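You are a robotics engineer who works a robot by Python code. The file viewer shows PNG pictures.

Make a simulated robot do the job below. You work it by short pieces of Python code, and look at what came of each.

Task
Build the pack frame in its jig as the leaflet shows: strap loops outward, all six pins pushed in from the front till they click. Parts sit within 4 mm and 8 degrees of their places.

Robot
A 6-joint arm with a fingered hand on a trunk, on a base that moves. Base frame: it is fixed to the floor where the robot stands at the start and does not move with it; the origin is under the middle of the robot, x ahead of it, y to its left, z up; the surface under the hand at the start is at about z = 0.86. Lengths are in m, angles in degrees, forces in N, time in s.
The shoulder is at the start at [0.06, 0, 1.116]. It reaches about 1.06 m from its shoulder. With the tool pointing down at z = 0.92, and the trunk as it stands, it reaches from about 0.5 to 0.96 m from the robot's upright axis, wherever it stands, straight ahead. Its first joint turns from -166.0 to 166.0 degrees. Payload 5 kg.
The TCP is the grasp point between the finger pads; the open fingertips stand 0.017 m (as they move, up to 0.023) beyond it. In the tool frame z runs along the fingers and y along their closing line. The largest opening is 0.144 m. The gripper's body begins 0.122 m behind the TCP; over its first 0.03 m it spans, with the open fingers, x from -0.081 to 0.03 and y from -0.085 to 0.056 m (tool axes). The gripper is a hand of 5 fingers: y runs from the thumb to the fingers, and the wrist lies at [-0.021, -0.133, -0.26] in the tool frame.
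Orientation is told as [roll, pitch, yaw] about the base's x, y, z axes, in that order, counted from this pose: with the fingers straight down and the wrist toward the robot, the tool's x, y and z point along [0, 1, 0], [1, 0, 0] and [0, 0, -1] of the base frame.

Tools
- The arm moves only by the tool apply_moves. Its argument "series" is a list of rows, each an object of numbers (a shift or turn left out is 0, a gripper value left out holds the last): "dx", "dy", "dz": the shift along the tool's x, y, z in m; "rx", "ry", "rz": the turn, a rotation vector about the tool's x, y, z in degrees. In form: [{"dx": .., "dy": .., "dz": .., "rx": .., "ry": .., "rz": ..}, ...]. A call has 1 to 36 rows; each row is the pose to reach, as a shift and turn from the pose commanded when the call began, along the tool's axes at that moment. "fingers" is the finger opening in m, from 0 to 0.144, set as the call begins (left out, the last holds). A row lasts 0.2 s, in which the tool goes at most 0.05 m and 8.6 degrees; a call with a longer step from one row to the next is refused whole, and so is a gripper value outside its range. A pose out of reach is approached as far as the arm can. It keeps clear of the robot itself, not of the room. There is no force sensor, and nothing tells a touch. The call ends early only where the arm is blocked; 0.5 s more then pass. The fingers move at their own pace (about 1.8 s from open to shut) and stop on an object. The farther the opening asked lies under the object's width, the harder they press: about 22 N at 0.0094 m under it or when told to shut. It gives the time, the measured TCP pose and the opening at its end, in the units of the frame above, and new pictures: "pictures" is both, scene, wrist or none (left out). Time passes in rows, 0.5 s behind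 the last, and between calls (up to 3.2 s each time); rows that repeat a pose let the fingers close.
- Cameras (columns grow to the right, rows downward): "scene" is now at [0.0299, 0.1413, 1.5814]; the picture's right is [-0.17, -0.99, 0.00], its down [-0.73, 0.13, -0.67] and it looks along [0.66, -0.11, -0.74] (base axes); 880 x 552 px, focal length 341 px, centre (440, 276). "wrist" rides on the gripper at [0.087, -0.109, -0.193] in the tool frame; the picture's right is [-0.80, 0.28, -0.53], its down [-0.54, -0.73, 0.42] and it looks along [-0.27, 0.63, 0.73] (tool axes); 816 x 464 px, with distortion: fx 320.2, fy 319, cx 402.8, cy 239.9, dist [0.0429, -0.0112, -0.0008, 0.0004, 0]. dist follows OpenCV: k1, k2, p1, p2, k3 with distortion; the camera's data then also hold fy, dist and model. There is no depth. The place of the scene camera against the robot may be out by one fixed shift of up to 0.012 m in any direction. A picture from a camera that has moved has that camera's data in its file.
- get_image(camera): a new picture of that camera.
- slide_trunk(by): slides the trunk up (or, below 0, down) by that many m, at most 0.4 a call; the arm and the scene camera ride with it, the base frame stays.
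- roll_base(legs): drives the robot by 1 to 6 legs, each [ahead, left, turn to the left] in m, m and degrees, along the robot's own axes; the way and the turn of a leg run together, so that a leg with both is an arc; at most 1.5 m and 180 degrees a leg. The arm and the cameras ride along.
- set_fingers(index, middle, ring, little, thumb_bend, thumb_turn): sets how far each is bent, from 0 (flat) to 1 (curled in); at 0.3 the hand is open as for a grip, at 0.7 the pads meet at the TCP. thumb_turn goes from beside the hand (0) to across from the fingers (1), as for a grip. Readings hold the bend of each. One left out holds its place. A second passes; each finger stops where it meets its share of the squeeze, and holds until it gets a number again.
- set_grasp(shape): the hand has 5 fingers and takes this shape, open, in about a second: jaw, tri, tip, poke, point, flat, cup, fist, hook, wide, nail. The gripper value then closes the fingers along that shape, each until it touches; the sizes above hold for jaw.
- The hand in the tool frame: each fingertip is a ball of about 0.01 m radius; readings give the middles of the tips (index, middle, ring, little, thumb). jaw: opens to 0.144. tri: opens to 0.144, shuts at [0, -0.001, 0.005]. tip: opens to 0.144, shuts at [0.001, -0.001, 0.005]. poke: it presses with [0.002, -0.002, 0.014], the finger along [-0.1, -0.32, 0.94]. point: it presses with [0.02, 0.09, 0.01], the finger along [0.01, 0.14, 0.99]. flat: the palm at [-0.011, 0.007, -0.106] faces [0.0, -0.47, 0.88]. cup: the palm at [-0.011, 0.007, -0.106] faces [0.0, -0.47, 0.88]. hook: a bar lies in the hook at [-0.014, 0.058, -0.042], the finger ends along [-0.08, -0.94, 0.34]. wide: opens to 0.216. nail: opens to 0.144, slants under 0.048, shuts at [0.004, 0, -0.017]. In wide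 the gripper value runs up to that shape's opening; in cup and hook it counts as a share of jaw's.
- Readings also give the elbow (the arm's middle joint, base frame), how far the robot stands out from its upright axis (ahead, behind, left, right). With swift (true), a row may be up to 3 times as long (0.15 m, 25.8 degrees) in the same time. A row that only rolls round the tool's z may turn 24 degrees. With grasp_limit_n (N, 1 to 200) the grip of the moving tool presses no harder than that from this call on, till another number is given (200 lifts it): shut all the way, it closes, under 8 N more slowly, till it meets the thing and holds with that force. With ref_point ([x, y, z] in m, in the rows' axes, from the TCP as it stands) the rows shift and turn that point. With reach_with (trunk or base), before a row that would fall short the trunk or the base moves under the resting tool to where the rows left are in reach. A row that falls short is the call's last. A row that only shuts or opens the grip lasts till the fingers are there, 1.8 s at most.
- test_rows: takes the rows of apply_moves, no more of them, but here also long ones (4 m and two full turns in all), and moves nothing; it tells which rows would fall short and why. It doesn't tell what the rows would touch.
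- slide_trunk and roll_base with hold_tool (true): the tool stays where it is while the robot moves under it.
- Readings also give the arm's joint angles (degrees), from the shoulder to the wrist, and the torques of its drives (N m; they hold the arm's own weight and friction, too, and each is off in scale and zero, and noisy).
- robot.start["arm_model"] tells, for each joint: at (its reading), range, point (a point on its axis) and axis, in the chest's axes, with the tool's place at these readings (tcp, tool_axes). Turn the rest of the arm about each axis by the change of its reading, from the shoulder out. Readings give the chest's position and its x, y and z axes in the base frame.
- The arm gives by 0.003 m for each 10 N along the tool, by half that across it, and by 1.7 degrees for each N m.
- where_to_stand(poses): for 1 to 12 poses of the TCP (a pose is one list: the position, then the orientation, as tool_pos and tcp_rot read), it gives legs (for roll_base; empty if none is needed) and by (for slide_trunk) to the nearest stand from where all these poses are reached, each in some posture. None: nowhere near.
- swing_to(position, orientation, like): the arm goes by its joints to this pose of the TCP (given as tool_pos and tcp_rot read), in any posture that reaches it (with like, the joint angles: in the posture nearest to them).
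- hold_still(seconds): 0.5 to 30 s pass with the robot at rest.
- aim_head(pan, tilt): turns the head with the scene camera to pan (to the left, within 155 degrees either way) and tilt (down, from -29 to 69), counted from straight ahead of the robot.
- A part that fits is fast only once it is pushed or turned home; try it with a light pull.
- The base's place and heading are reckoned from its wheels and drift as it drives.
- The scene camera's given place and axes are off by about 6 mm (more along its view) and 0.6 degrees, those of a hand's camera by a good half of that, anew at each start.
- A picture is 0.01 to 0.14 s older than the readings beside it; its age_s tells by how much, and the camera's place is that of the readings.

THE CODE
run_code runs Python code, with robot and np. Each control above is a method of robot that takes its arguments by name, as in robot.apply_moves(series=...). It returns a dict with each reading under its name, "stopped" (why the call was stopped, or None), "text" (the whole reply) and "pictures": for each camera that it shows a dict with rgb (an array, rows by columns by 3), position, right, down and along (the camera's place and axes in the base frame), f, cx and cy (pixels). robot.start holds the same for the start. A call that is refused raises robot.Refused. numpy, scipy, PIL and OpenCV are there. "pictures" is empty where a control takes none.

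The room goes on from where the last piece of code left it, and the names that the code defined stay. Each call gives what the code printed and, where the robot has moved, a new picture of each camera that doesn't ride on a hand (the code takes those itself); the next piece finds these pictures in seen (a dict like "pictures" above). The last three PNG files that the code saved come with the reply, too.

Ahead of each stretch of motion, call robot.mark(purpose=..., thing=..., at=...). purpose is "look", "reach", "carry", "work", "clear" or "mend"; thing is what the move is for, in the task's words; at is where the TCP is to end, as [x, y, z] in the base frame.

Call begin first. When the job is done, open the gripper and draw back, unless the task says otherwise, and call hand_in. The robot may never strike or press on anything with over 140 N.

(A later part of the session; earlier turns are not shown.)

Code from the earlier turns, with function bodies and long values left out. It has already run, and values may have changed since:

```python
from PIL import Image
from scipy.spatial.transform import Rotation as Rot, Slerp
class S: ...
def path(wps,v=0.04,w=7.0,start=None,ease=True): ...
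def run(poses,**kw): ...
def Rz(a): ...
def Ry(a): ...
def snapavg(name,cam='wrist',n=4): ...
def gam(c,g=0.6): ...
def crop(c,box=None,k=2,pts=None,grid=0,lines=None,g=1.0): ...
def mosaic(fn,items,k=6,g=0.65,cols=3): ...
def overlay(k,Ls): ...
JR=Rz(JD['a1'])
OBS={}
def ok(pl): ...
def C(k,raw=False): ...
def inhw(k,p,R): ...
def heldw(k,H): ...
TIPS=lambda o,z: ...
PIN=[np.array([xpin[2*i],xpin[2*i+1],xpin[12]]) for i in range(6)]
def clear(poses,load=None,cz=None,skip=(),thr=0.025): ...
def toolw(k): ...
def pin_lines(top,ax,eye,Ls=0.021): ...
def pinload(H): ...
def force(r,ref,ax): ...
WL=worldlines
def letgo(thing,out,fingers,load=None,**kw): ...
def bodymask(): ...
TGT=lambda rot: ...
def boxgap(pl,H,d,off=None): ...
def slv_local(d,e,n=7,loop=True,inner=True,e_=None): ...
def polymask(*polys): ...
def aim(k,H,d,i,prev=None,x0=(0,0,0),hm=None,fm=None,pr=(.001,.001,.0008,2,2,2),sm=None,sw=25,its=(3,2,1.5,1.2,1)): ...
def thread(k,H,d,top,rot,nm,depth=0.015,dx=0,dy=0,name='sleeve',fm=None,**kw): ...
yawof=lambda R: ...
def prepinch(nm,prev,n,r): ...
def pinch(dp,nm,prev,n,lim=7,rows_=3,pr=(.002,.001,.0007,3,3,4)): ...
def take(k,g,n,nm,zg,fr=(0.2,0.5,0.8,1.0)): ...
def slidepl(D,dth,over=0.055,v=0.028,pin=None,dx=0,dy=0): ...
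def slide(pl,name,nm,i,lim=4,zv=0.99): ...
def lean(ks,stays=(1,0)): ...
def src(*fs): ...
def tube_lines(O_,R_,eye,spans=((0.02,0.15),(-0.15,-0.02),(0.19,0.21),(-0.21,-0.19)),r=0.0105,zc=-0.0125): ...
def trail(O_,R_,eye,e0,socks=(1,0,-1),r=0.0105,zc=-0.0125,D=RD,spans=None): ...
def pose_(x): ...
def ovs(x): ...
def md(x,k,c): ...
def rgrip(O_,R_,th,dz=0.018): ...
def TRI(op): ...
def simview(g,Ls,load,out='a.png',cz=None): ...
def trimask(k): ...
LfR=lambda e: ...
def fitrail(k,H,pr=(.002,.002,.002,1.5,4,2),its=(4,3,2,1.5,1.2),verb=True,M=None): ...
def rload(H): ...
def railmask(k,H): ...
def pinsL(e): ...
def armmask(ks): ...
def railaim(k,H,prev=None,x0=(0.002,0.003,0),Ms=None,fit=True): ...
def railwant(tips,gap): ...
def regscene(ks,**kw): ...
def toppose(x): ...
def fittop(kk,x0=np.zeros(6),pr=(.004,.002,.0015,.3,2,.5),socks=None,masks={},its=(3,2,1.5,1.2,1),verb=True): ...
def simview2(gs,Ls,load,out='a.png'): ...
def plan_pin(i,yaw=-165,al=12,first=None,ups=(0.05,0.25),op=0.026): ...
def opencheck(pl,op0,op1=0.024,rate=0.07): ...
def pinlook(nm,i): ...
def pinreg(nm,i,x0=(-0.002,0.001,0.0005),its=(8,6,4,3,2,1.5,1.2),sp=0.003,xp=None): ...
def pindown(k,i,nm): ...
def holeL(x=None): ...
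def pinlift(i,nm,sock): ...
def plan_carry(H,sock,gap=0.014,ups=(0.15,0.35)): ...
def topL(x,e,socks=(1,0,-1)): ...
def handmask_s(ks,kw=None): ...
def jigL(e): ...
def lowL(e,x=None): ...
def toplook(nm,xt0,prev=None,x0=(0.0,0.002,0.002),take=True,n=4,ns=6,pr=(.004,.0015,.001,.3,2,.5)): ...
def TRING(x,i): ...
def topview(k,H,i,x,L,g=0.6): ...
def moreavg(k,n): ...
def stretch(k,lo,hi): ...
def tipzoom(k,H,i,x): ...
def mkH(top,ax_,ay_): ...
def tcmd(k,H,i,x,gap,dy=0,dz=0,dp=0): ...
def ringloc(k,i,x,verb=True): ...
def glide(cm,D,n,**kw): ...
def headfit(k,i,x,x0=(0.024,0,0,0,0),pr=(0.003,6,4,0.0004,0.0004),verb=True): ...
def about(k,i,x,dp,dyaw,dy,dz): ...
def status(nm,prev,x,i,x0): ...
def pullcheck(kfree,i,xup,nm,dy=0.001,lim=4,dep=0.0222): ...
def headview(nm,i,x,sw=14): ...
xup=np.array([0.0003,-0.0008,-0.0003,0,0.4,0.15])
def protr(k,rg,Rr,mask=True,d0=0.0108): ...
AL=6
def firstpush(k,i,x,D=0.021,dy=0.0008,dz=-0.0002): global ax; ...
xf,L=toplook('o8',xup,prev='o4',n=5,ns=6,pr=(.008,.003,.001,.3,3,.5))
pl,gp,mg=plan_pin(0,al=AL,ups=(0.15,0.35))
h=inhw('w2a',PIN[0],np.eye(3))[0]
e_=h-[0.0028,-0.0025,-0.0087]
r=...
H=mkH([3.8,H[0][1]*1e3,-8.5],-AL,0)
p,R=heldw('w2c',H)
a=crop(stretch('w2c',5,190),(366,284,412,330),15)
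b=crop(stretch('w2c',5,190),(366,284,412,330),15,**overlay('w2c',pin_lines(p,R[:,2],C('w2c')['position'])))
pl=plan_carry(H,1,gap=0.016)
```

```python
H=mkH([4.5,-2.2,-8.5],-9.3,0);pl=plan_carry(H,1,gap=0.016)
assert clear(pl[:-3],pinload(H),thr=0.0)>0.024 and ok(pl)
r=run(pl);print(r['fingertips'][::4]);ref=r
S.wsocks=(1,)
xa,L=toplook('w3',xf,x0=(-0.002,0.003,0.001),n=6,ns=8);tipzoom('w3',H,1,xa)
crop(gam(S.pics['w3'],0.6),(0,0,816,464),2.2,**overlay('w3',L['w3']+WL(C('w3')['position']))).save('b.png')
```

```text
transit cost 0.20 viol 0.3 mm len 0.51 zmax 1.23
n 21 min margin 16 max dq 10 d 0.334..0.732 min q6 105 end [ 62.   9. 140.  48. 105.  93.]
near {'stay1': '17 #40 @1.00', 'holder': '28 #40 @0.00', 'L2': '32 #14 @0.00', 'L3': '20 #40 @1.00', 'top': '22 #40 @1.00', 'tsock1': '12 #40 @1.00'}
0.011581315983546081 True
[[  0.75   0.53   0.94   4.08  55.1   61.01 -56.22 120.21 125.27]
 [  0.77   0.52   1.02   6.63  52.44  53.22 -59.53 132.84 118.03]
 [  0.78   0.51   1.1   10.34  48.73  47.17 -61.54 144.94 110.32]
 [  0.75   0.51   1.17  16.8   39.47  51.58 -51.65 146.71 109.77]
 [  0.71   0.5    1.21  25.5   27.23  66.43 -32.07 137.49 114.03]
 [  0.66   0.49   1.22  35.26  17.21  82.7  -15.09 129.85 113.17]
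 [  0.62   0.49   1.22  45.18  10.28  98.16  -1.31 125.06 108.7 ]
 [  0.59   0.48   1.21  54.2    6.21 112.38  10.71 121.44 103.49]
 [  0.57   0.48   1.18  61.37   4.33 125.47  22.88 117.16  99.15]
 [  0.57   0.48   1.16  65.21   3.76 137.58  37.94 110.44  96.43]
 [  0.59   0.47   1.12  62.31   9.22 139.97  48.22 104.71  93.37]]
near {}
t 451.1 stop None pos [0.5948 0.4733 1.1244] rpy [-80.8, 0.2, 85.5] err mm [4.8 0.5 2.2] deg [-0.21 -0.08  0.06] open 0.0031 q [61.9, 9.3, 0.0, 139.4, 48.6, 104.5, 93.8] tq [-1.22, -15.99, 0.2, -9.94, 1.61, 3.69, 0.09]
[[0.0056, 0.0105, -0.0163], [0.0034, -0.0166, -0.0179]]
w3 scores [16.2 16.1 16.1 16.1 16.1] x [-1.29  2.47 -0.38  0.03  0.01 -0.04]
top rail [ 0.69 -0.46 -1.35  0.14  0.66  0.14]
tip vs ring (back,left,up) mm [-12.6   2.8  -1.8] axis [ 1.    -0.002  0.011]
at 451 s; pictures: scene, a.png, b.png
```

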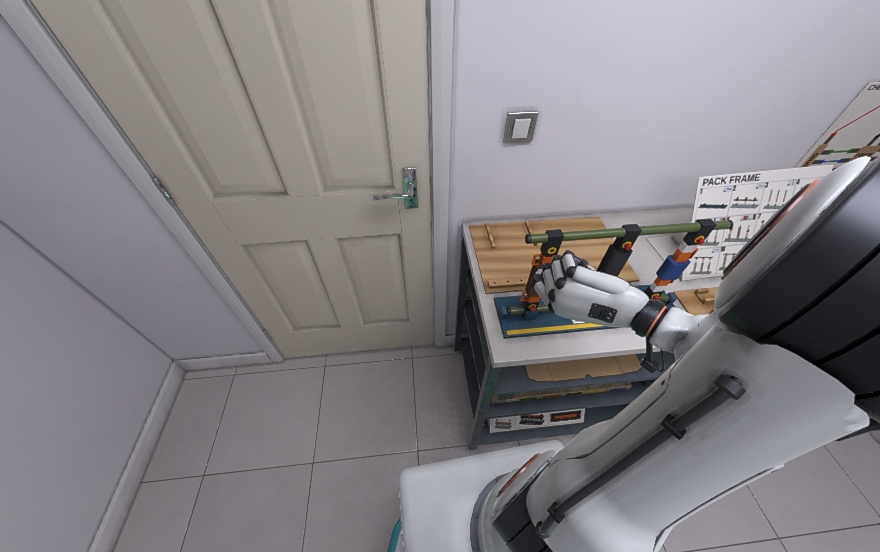

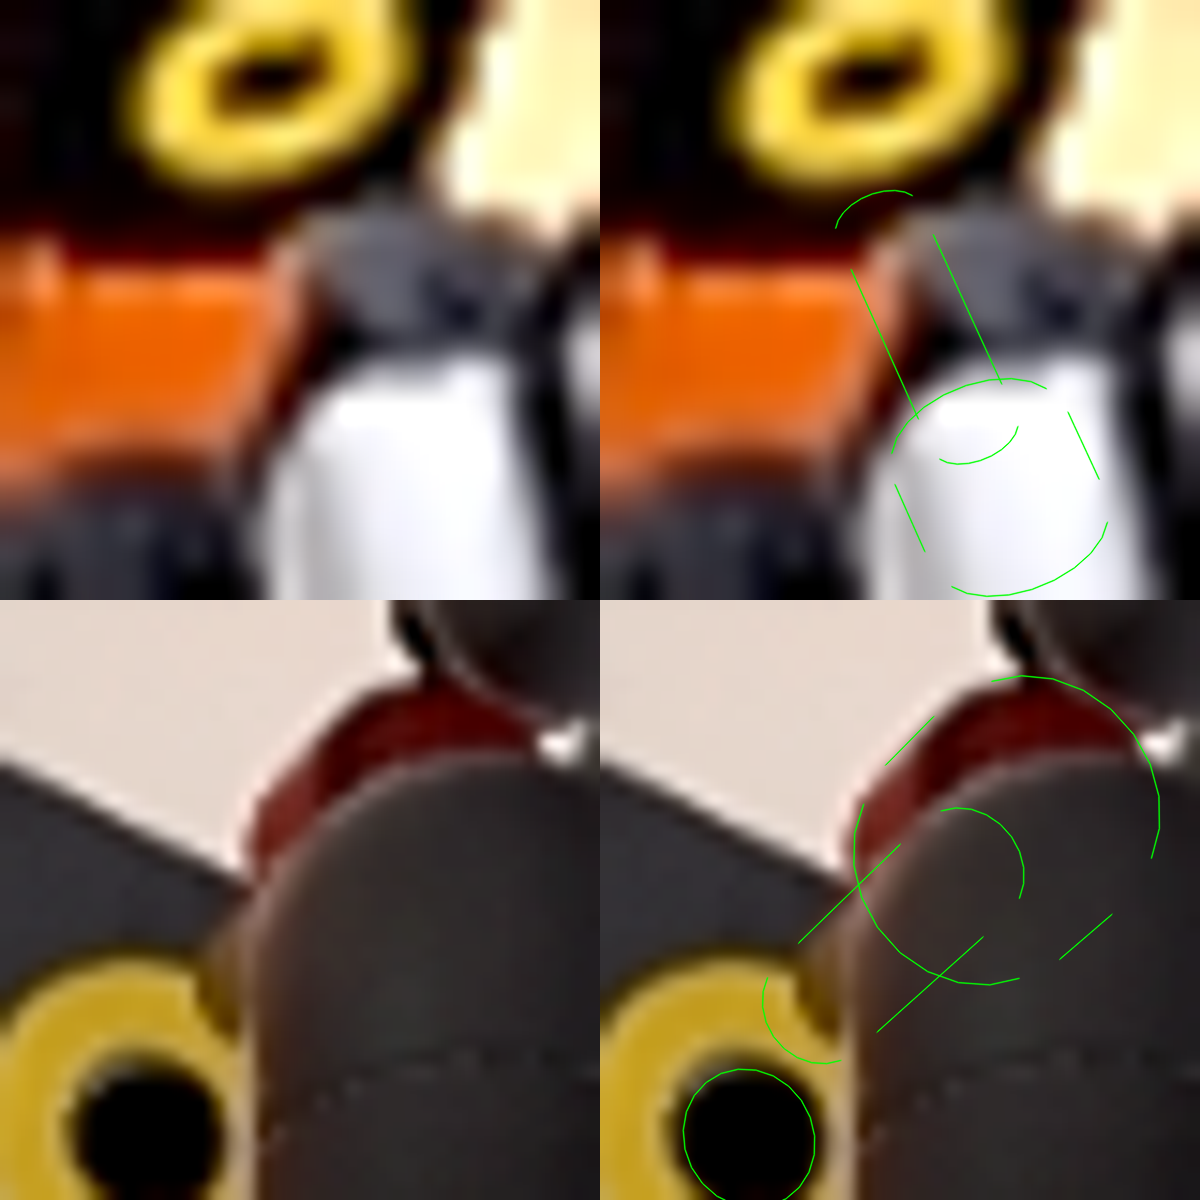

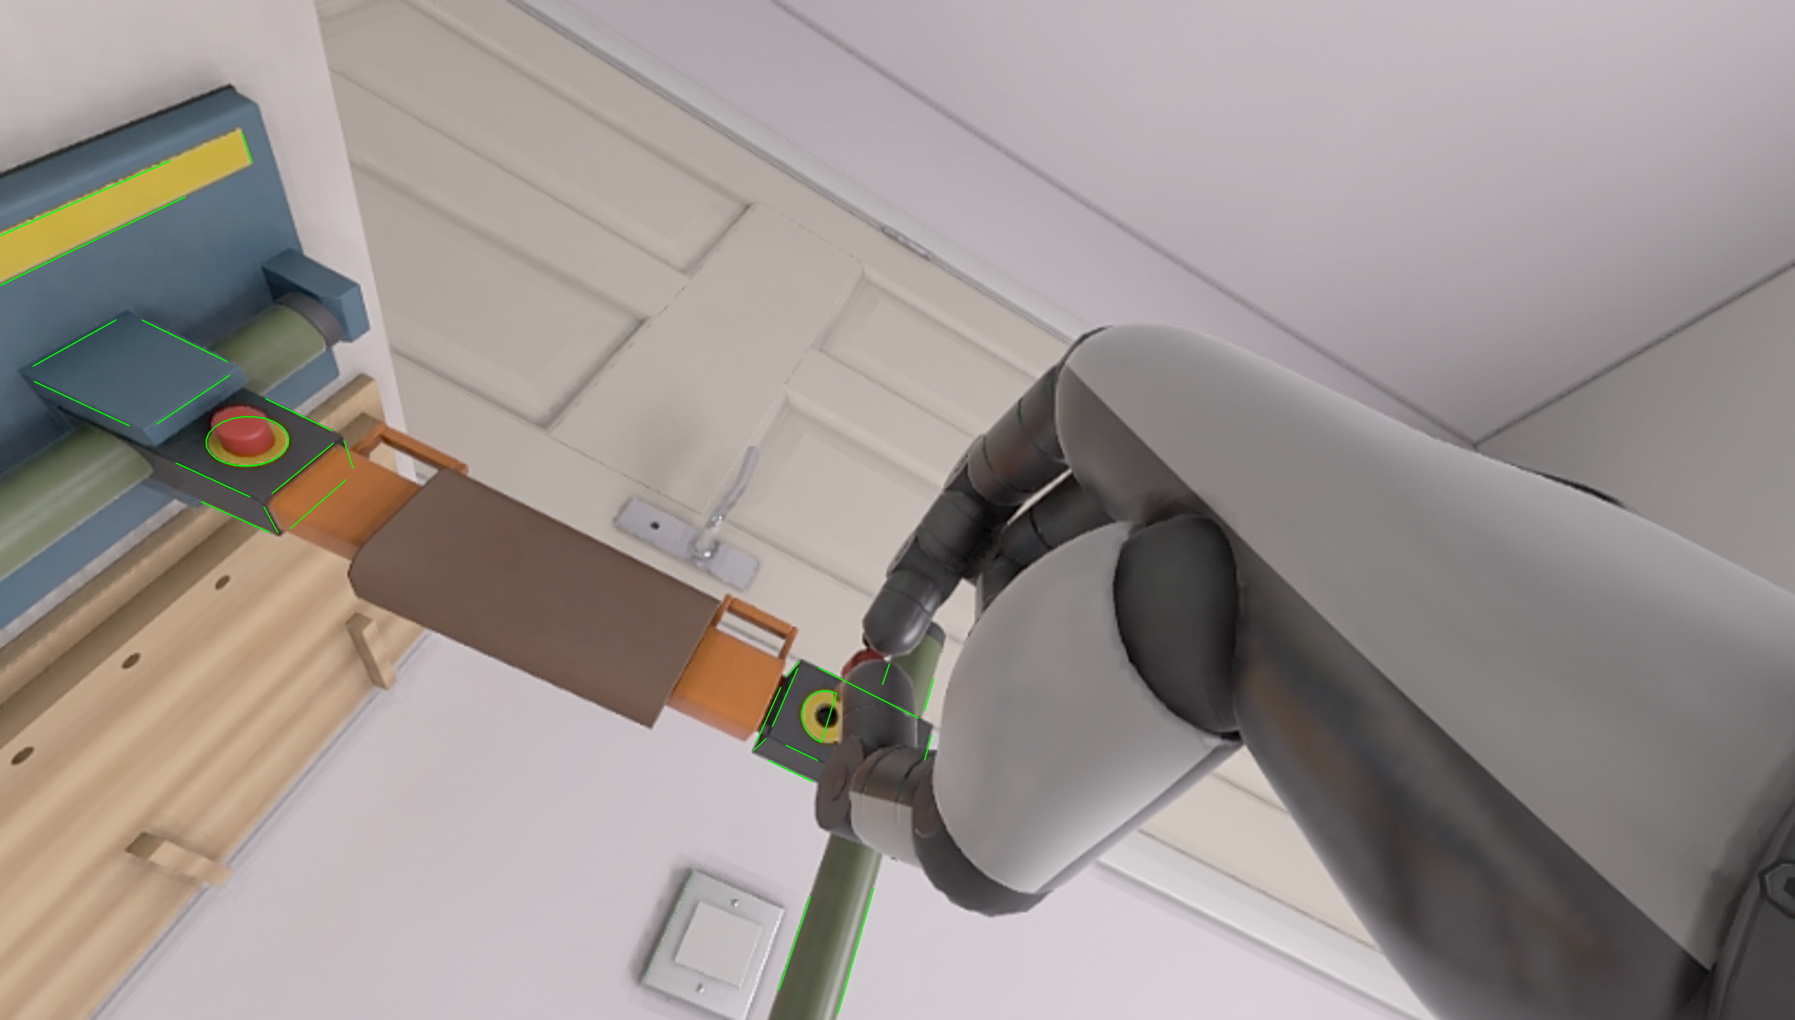

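```python
cm=tcmd('w3',H,1,xa,0.003,dy=0.0005,dz=0.0002,dp=0.5);print(np.round(JR.T@(cm[0]-S.p)*1e3,1),np.round(Rot.from_matrix(cm[1]@S.R.T).as_rotvec(degrees=True),2))
r=run(path([cm],v=0.004,w=3,ease=False));ref=r
xb,L=toplook('w4',xa,prev='w3',n=4,ns=6);tipzoom('w4',H,1,xb)
```

```text
[ 9.7 -2.3  2.3] [0.09 1.15 0.12]
t 452.5 stop None pos [0.6004 0.4674 1.1279] rpy [-79.9, 0.0, 85.5] err mm [ 1.  -2.3  3.4] deg [-0.03 -0.35 -0.07] open 0.0031 q [60.9, 9.4, 0.0, 138.0, 49.5, 103.4, 96.2] tq [-1.06, -17.17, -0.43, -10.78, 1.47, 3.72, -0.02]
w4 scores [16.4 16.4 16.4 16.4 16.4] x [ 0.79  2.39 -0.07  0.    0.07 -0.03]
top rail [ 1.5  -0.51 -0.68 -0.1   1.21  0.03]
tip vs ring (back,left,up) mm [-4.2 -0.1 -0.2] axis [ 1.    -0.     0.005]
at 453 s; pictures: scene, a.png
```

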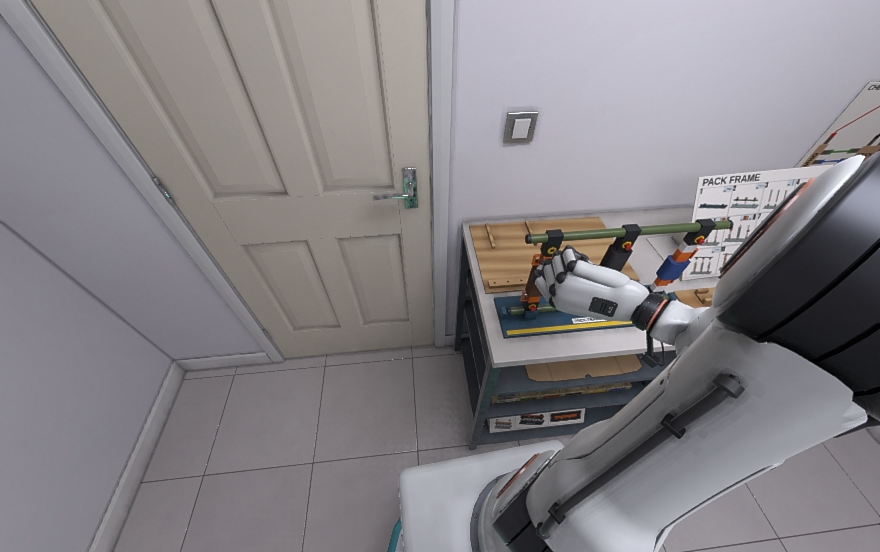

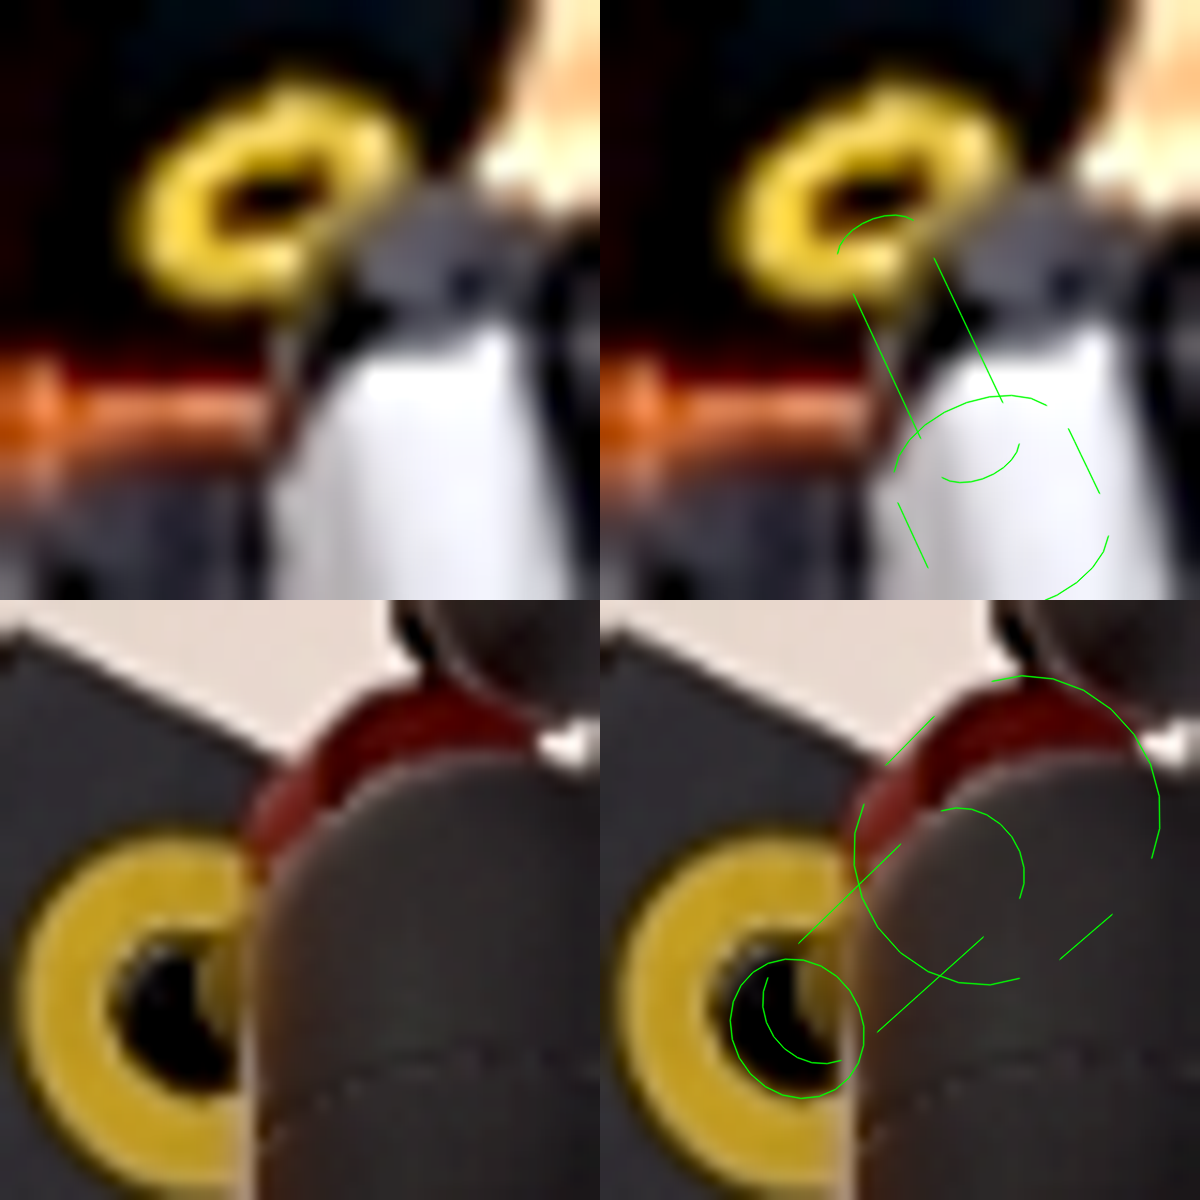

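```python
r=firstpush('w4',1,xb,D=0.0215,dy=0.0004,dz=-0.0002)
xc=status('w5','w4',xb+[0.009,0,0,0,2,-0.3],1,None)
```

```text
[0.1 0.5 0.3] [0.06 0.8  0.02]
t 454.3 stop None pos [0.6228 0.4667 1.1294] rpy [-77.0, 0.1, 85.6] err mm [ 1.8 -1.8  3.3] deg [-0.14 -0.44  0.02] open 0.0033 q [57.5, 9.0, 0.0, 135.4, 52.4, 99.1, 103.4] tq [-1.55, -17.82, 0.07, -11.81, 1.81, 3.71, -0.09]
F 3.0 [[0.0056, 0.0105, -0.0163], [0.0027, -0.0145, -0.0177]]
w5 scores [15.8 15.8 15.8 15.7 15.1] x [-0.43  2.45  1.41 -0.02 -0.02  0.01]
top rail [10.85 -1.1  -0.51  0.01  3.17 -0.38]
by H: head vs axis [-22.9   0.7   1.1] tip [7.8 1.  0.9] axis [ 1.     0.008 -0.009]
at 454 s; pictures: scene, a.png
```

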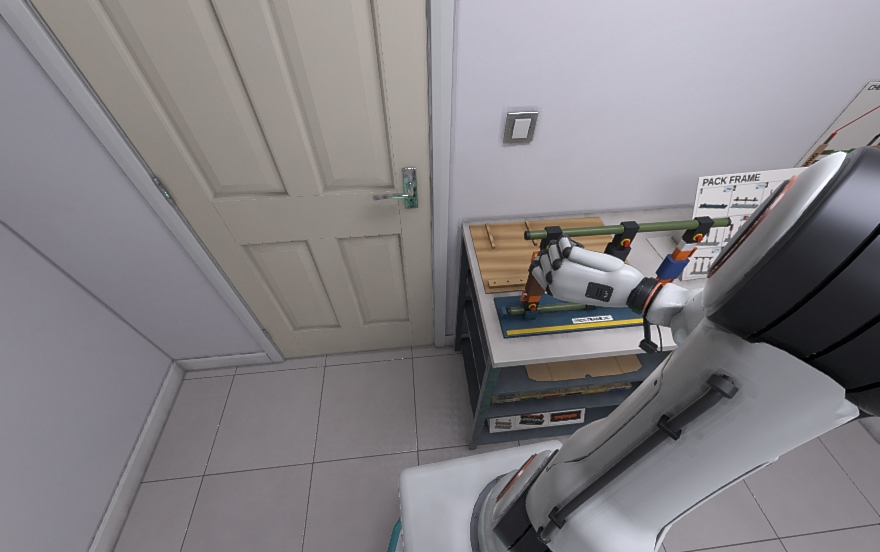

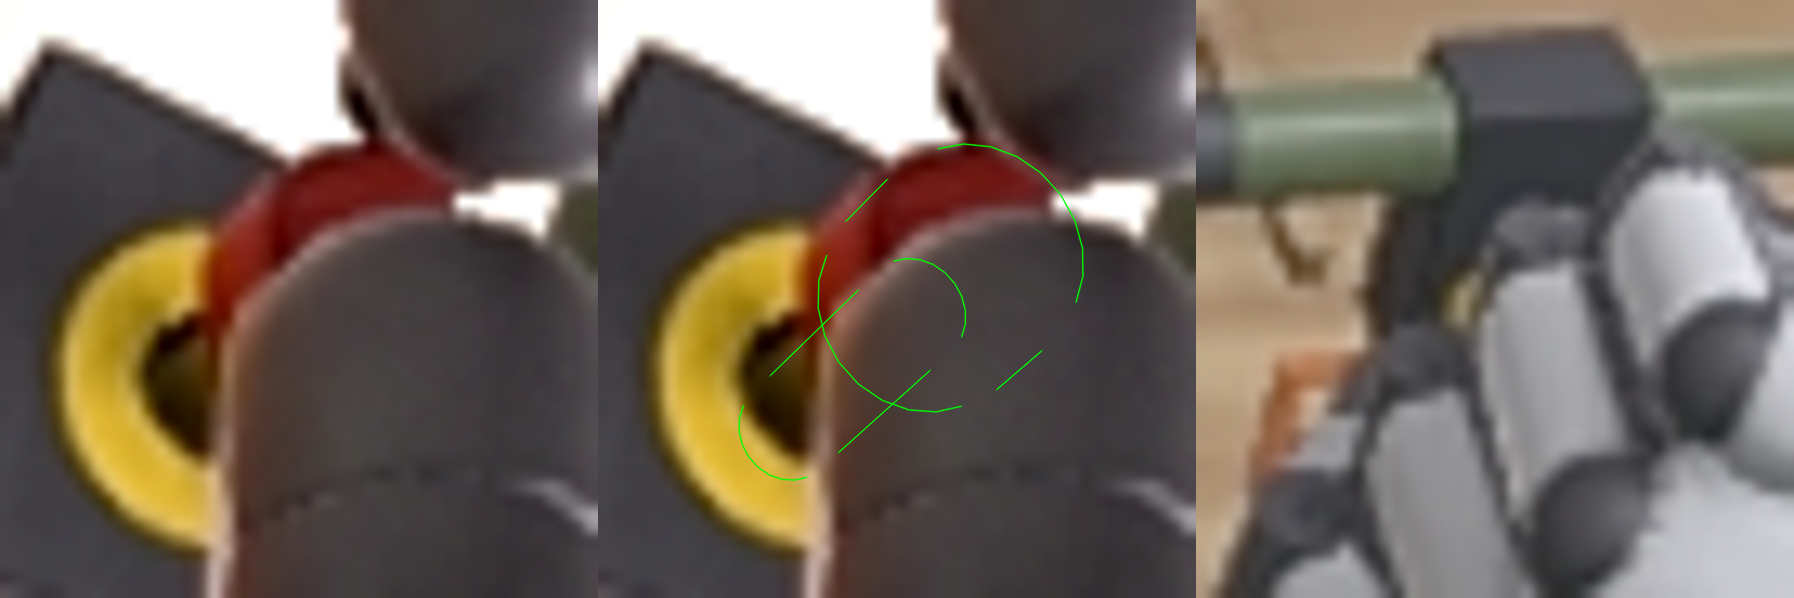

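```python
ax=JR@Ry(3.8)@np.array([1.,0,0])
cm=about('w5',1,xc,1.3,-0.5,-0.0004,-0.0007)
r=glide(cm,0.009,4,fingers=0.0,grasp_limit_n=16);print('F %.1f'%force(r,ref,ax)[0],r['fingertips'][::4])
xd=status('w6','w5',xc+[0.004,-0.001,0,0,1,-0.2],1,None)
```

```text
t 455.4 stop None pos [0.6306 0.467  1.1277] rpy [-75.3, 0.3, 84.8] err mm [ 0.6 -0.5  2.6] deg [-0.31 -0.03 -0.28] open 0.0015 q [56.2, 8.4, 0.0, 134.7, 53.8, 96.4, 107.2] tq [-1.81, -17.59, -0.44, -12.63, 2.36, 3.58, 0.0]
F 6.0 [[0.0046, 0.0106, -0.0153], [0.001, -0.0146, -0.0178]]
w6 scores [15.2 14.3 14.1 14.1 14. ] x [ 0.67  2.85 -0.27  0.08  0.01  0.02]
top rail [17.33 -3.27 -1.23 -0.18  4.61 -1.08]
by H: head vs axis [-21.3   2.4  -0.1] tip [ 9.4  2.7 -0.6] axis [ 1.     0.009 -0.018]
at 455 s; pictures: scene, a.png
```

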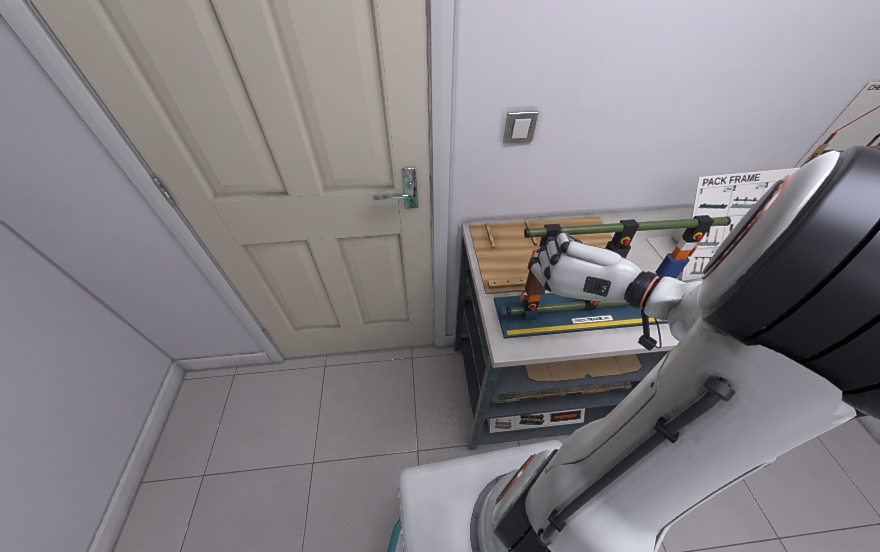

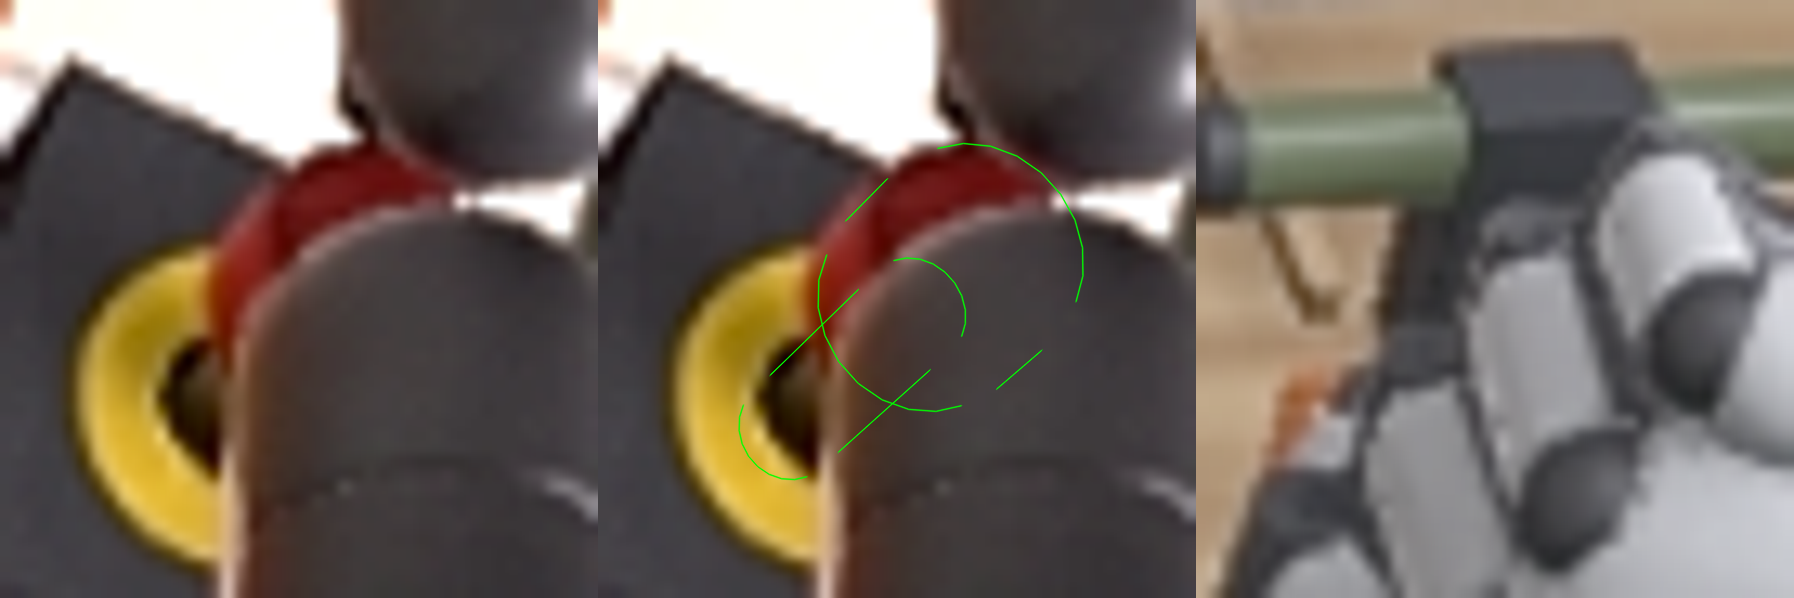

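```python
ax=JR@Rz(-1)@Ry(4.7)@np.array([1.,0,0])
r=glide((S.p+JR@[0,-0.0019,0.0006],S.R),0.008,4);print('F %.1f'%force(r,ref,ax)[0],r['fingertips'][::4])
xe=status('w7','w6',xd+[0.001,-0.0005,0,0,0.3,0],1,None)
```

```text
t 456.5 stop None pos [0.6376 0.4637 1.1271] rpy [-75.3, 0.2, 84.9] err mm [-0.2 -1.2  2.1] deg [-0.22 -0.04 -0.18] open 0.0013 q [55.6, 9.2, 0.0, 133.6, 54.4, 96.0, 107.6] tq [-2.45, -18.31, -0.05, -13.93, 2.66, 3.56, -0.13]
F 10.1 [[0.0049, 0.01, -0.0151], [0.001, -0.0146, -0.0178]]
w7 scores [14.8 14.8 14.8  9.3  8.4] x [ 0.8   1.88 -0.53  0.03  0.1   0.02]
top rail [17.85 -4.16 -1.   -0.23  5.14 -1.26]
by H: head vs axis [-15.7   1.4  -0.1] tip [15.   1.8 -0.3] axis [ 1.     0.013 -0.007]
at 457 s; pictures: scene, a.png
```

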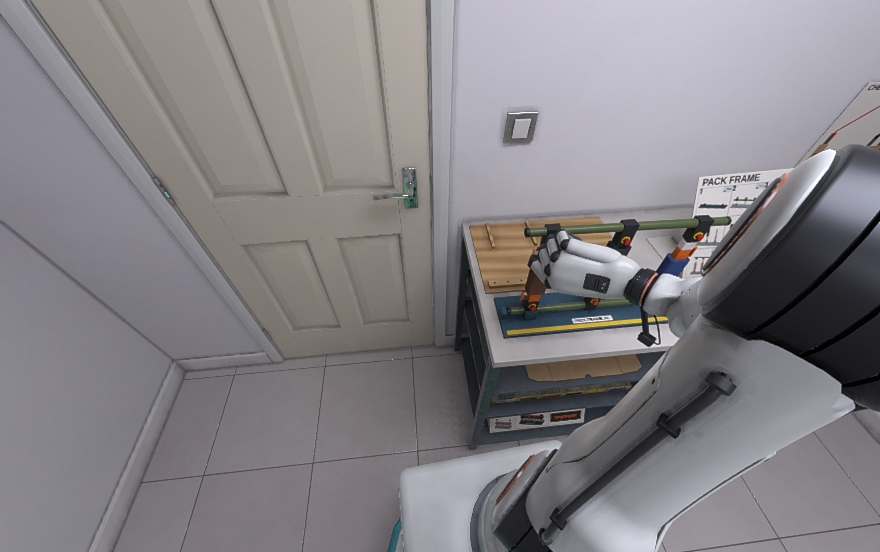

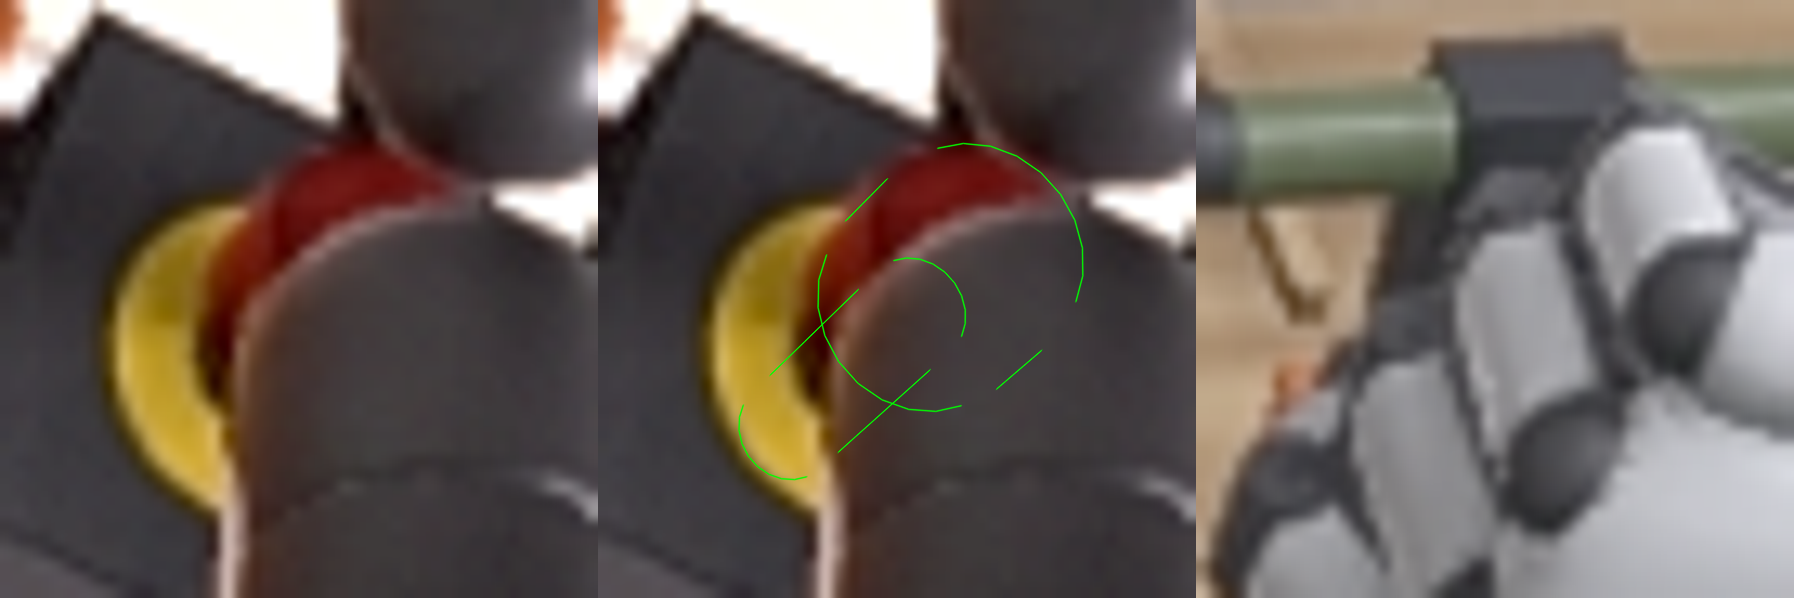

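```python
ax=JR@Rz(-1.2)@Ry(5.3)@np.array([1.,0,0])
r=glide((S.p+JR@[0,-0.0004,-0.001],S.R),0.013,5,fingers=0.0,grasp_limit_n=18);print('F %.1f'%force(r,ref,ax)[0],r['fingertips'][::4])
xg=status('w8','w7',xe+[0.002,0,0,0,0.4,-0.1],1,None)
ims=[np.array(crop(stretch(s,0,110),(370,286,408,324),12)) for s in ('r7','n10','o7','w8')]
Image.fromarray(np.hstack(ims)).save('b.png')
```

```text
t 458.0 stop None pos [0.644  0.4624 1.1268] rpy [-75.2, 0.2, 84.8] err mm [-6.7 -0.8  4. ] deg [-0.21  0.06 -0.28] open 0.0044 q [54.4, 10.0, 0.0, 132.8, 55.8, 94.9, 108.4] tq [-4.13, -16.74, -0.22, -14.6, 3.36, 3.25, -0.19]
F 15.3 [[0.0064, 0.0107, -0.0158], [0.001, -0.0146, -0.0178]]
w8 scores [13.  11.8 11.2  8.9  6.7] x [ 3.09  2.84 -2.73  0.2   0.13  0.06]
top rail [21.23 -4.3  -2.26 -0.46  5.41 -0.97]
by H: head vs axis [-8.   3.2 -0.3] tip [22.7  3.5 -0.4] axis [ 1.     0.01  -0.004]
at 458 s; pictures: scene, a.png, b.png
```

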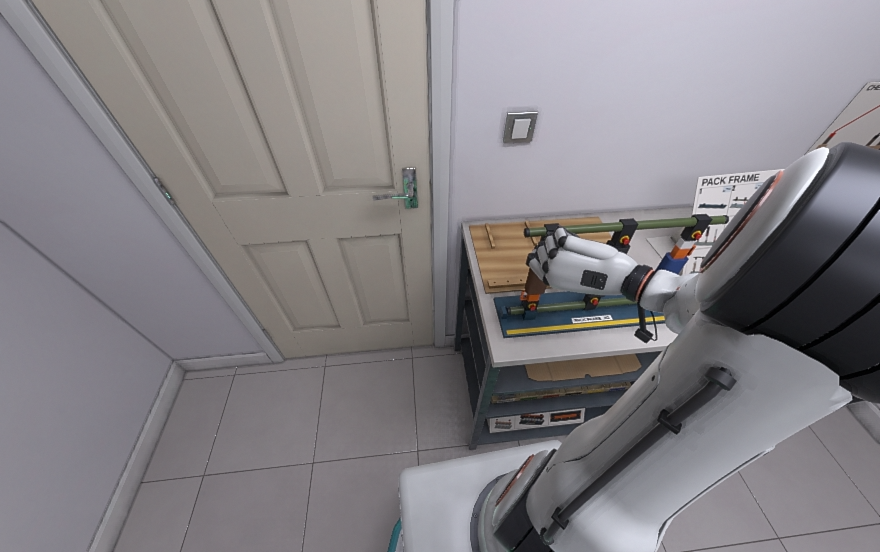

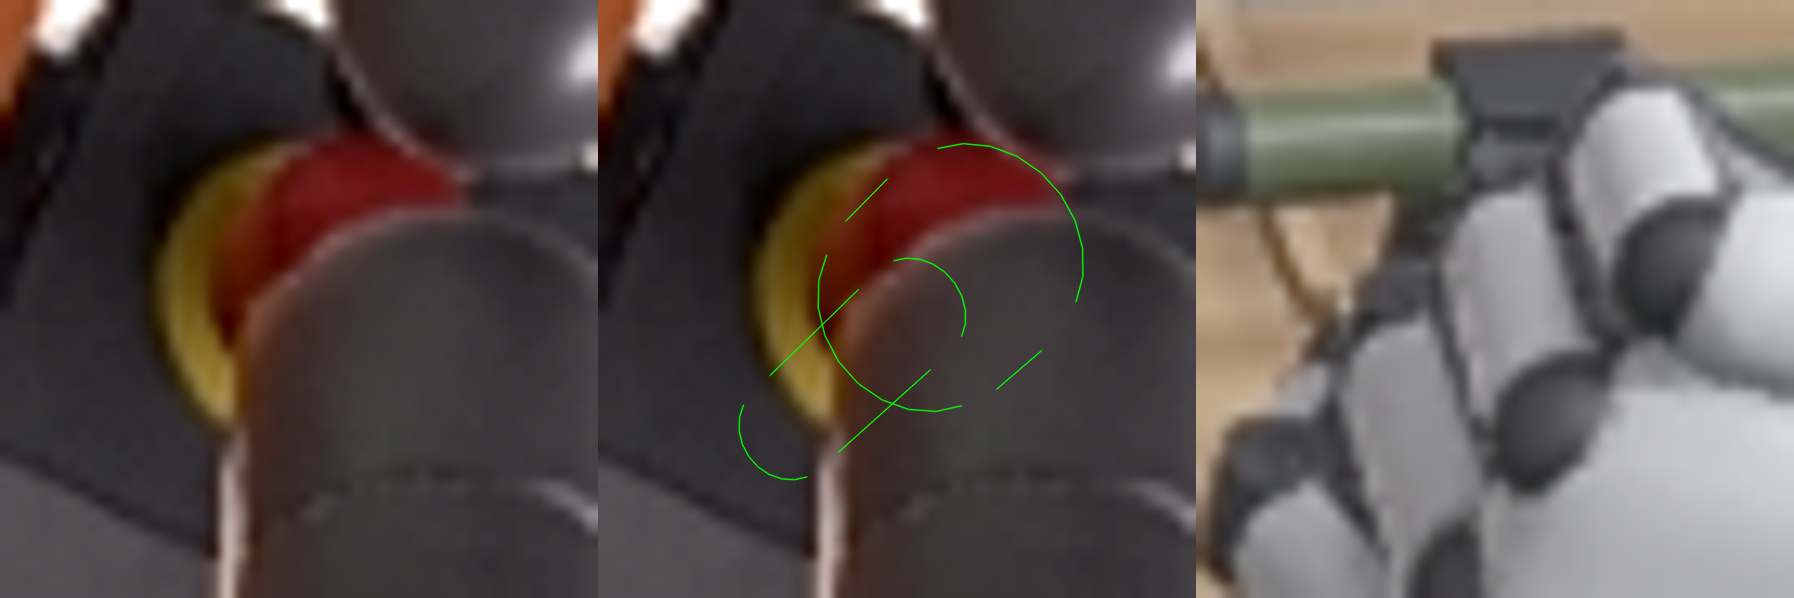

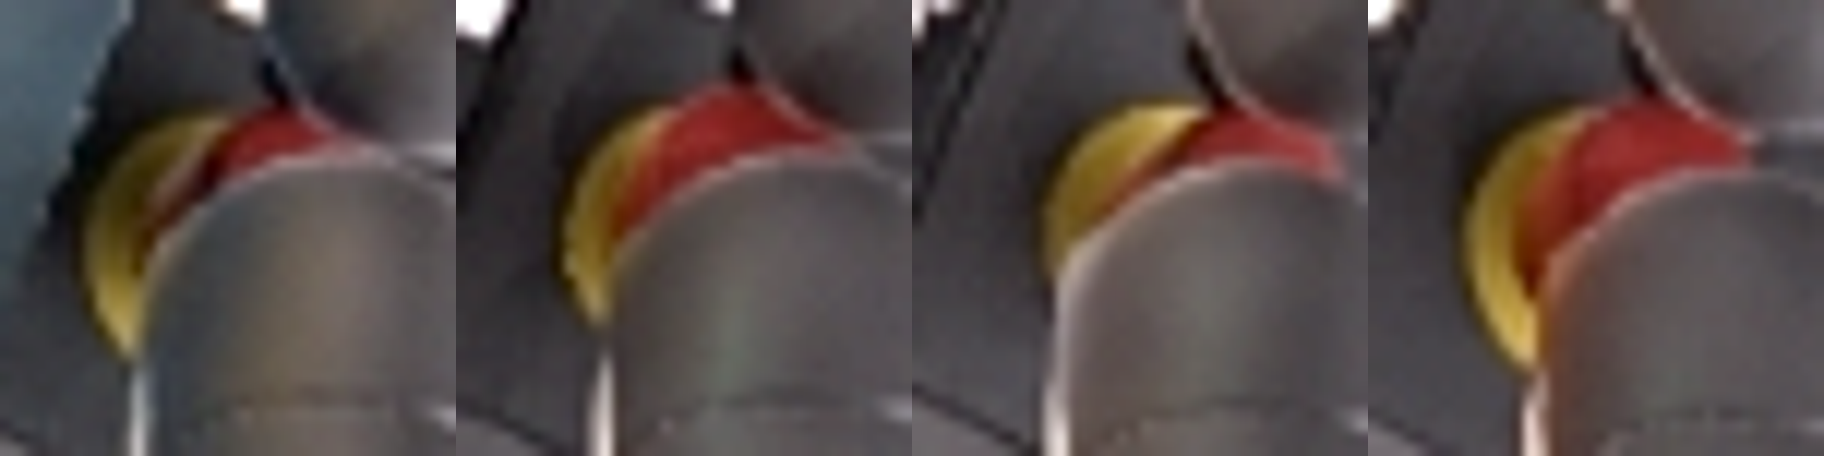

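```python
r=pullcheck('w4',1,xup,'w9',dy=0.0012,dep=0.0222)
xh,L=toplook('w9',xup,prev='w4',n=5,ns=6,pr=(.008,.003,.001,.3,3,.5));headview('w9',1,xh)
```

```text
to upright [-26.2   3.6   2. ] [-0.6 -4.3 -0.1]
n 13 min margin 42 max dq 3 d 0.342..0.380 min q6 95 end [ 63.  10. 140.  47. 106.  92.]
t 461.0 stop None pos [0.5907 0.47   1.1258] rpy [-81.5, 0.3, 85.6] err mm [ 1.7 -1.7  1. ] deg [-0.3  -0.19 -0.35] open 0.0 q [62.6, 9.4, 0.0, 139.3, 47.6, 105.5, 92.6] tq [-2.11, -16.37, -0.25, -11.32, 1.5, 3.72, 0.1]
[[0.0054, 0.0063, -0.0158], [0.0032, -0.0121, -0.0189]] F 1.3
w9 scores [16.6 16.5 16.5 16.5 16.4] x [ 1.51  4.01 -0.48  0.07  0.03  0.03]
top rail [ 1.51 -0.24 -1.66 -0.07  0.81 -0.03]
at 461 s; pictures: scene, a.png
```

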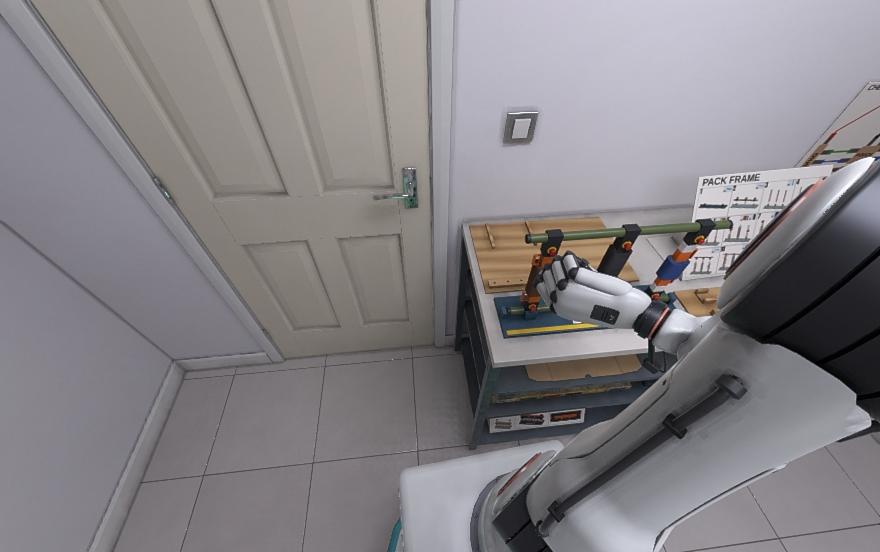

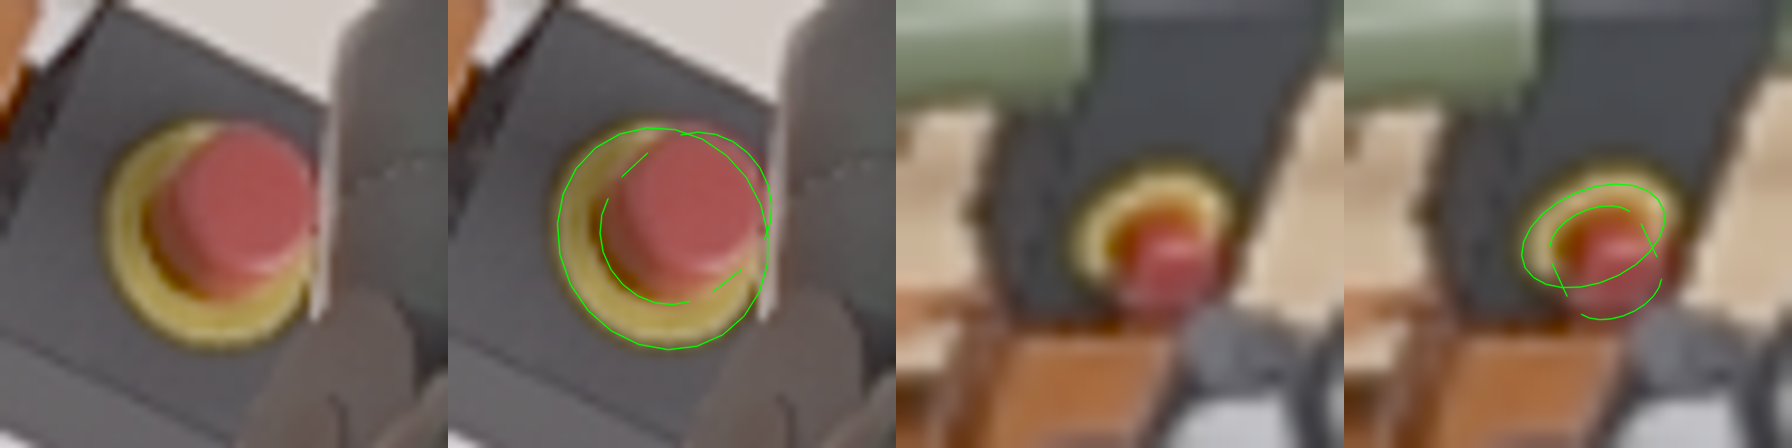

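```python
print('xup',np.round(xup,4)); print('xh',np.round(xh,4))
print([k for k in S.__dict__.keys()])
from PIL import Image
w=robot.get_image(camera='wrist')
p=w['pictures']['wrist']
Image.fromarray(p['rgb']).resize((1632,928),Image.LANCZOS).save('w.png')
print({k:v for k,v in w.items() if k not in('pictures','text')})
```

```text
xup [ 0.0003 -0.0008 -0.0003  0.      0.4     0.15  ]
xh [ 0.0015 -0.0002 -0.0017 -0.0678  0.8064 -0.0255]
['__module__', '__firstlineno__', '__static_attributes__', '__dict__', '__weakref__', '__doc__', 'p', 'R', 'last', 'log', 'pics', 'obsver', 'gk', 'gb', 'thing', 'wsocks']
{'stopped': None, 'taken': ''}
at 461 s; pictures: w.png
```

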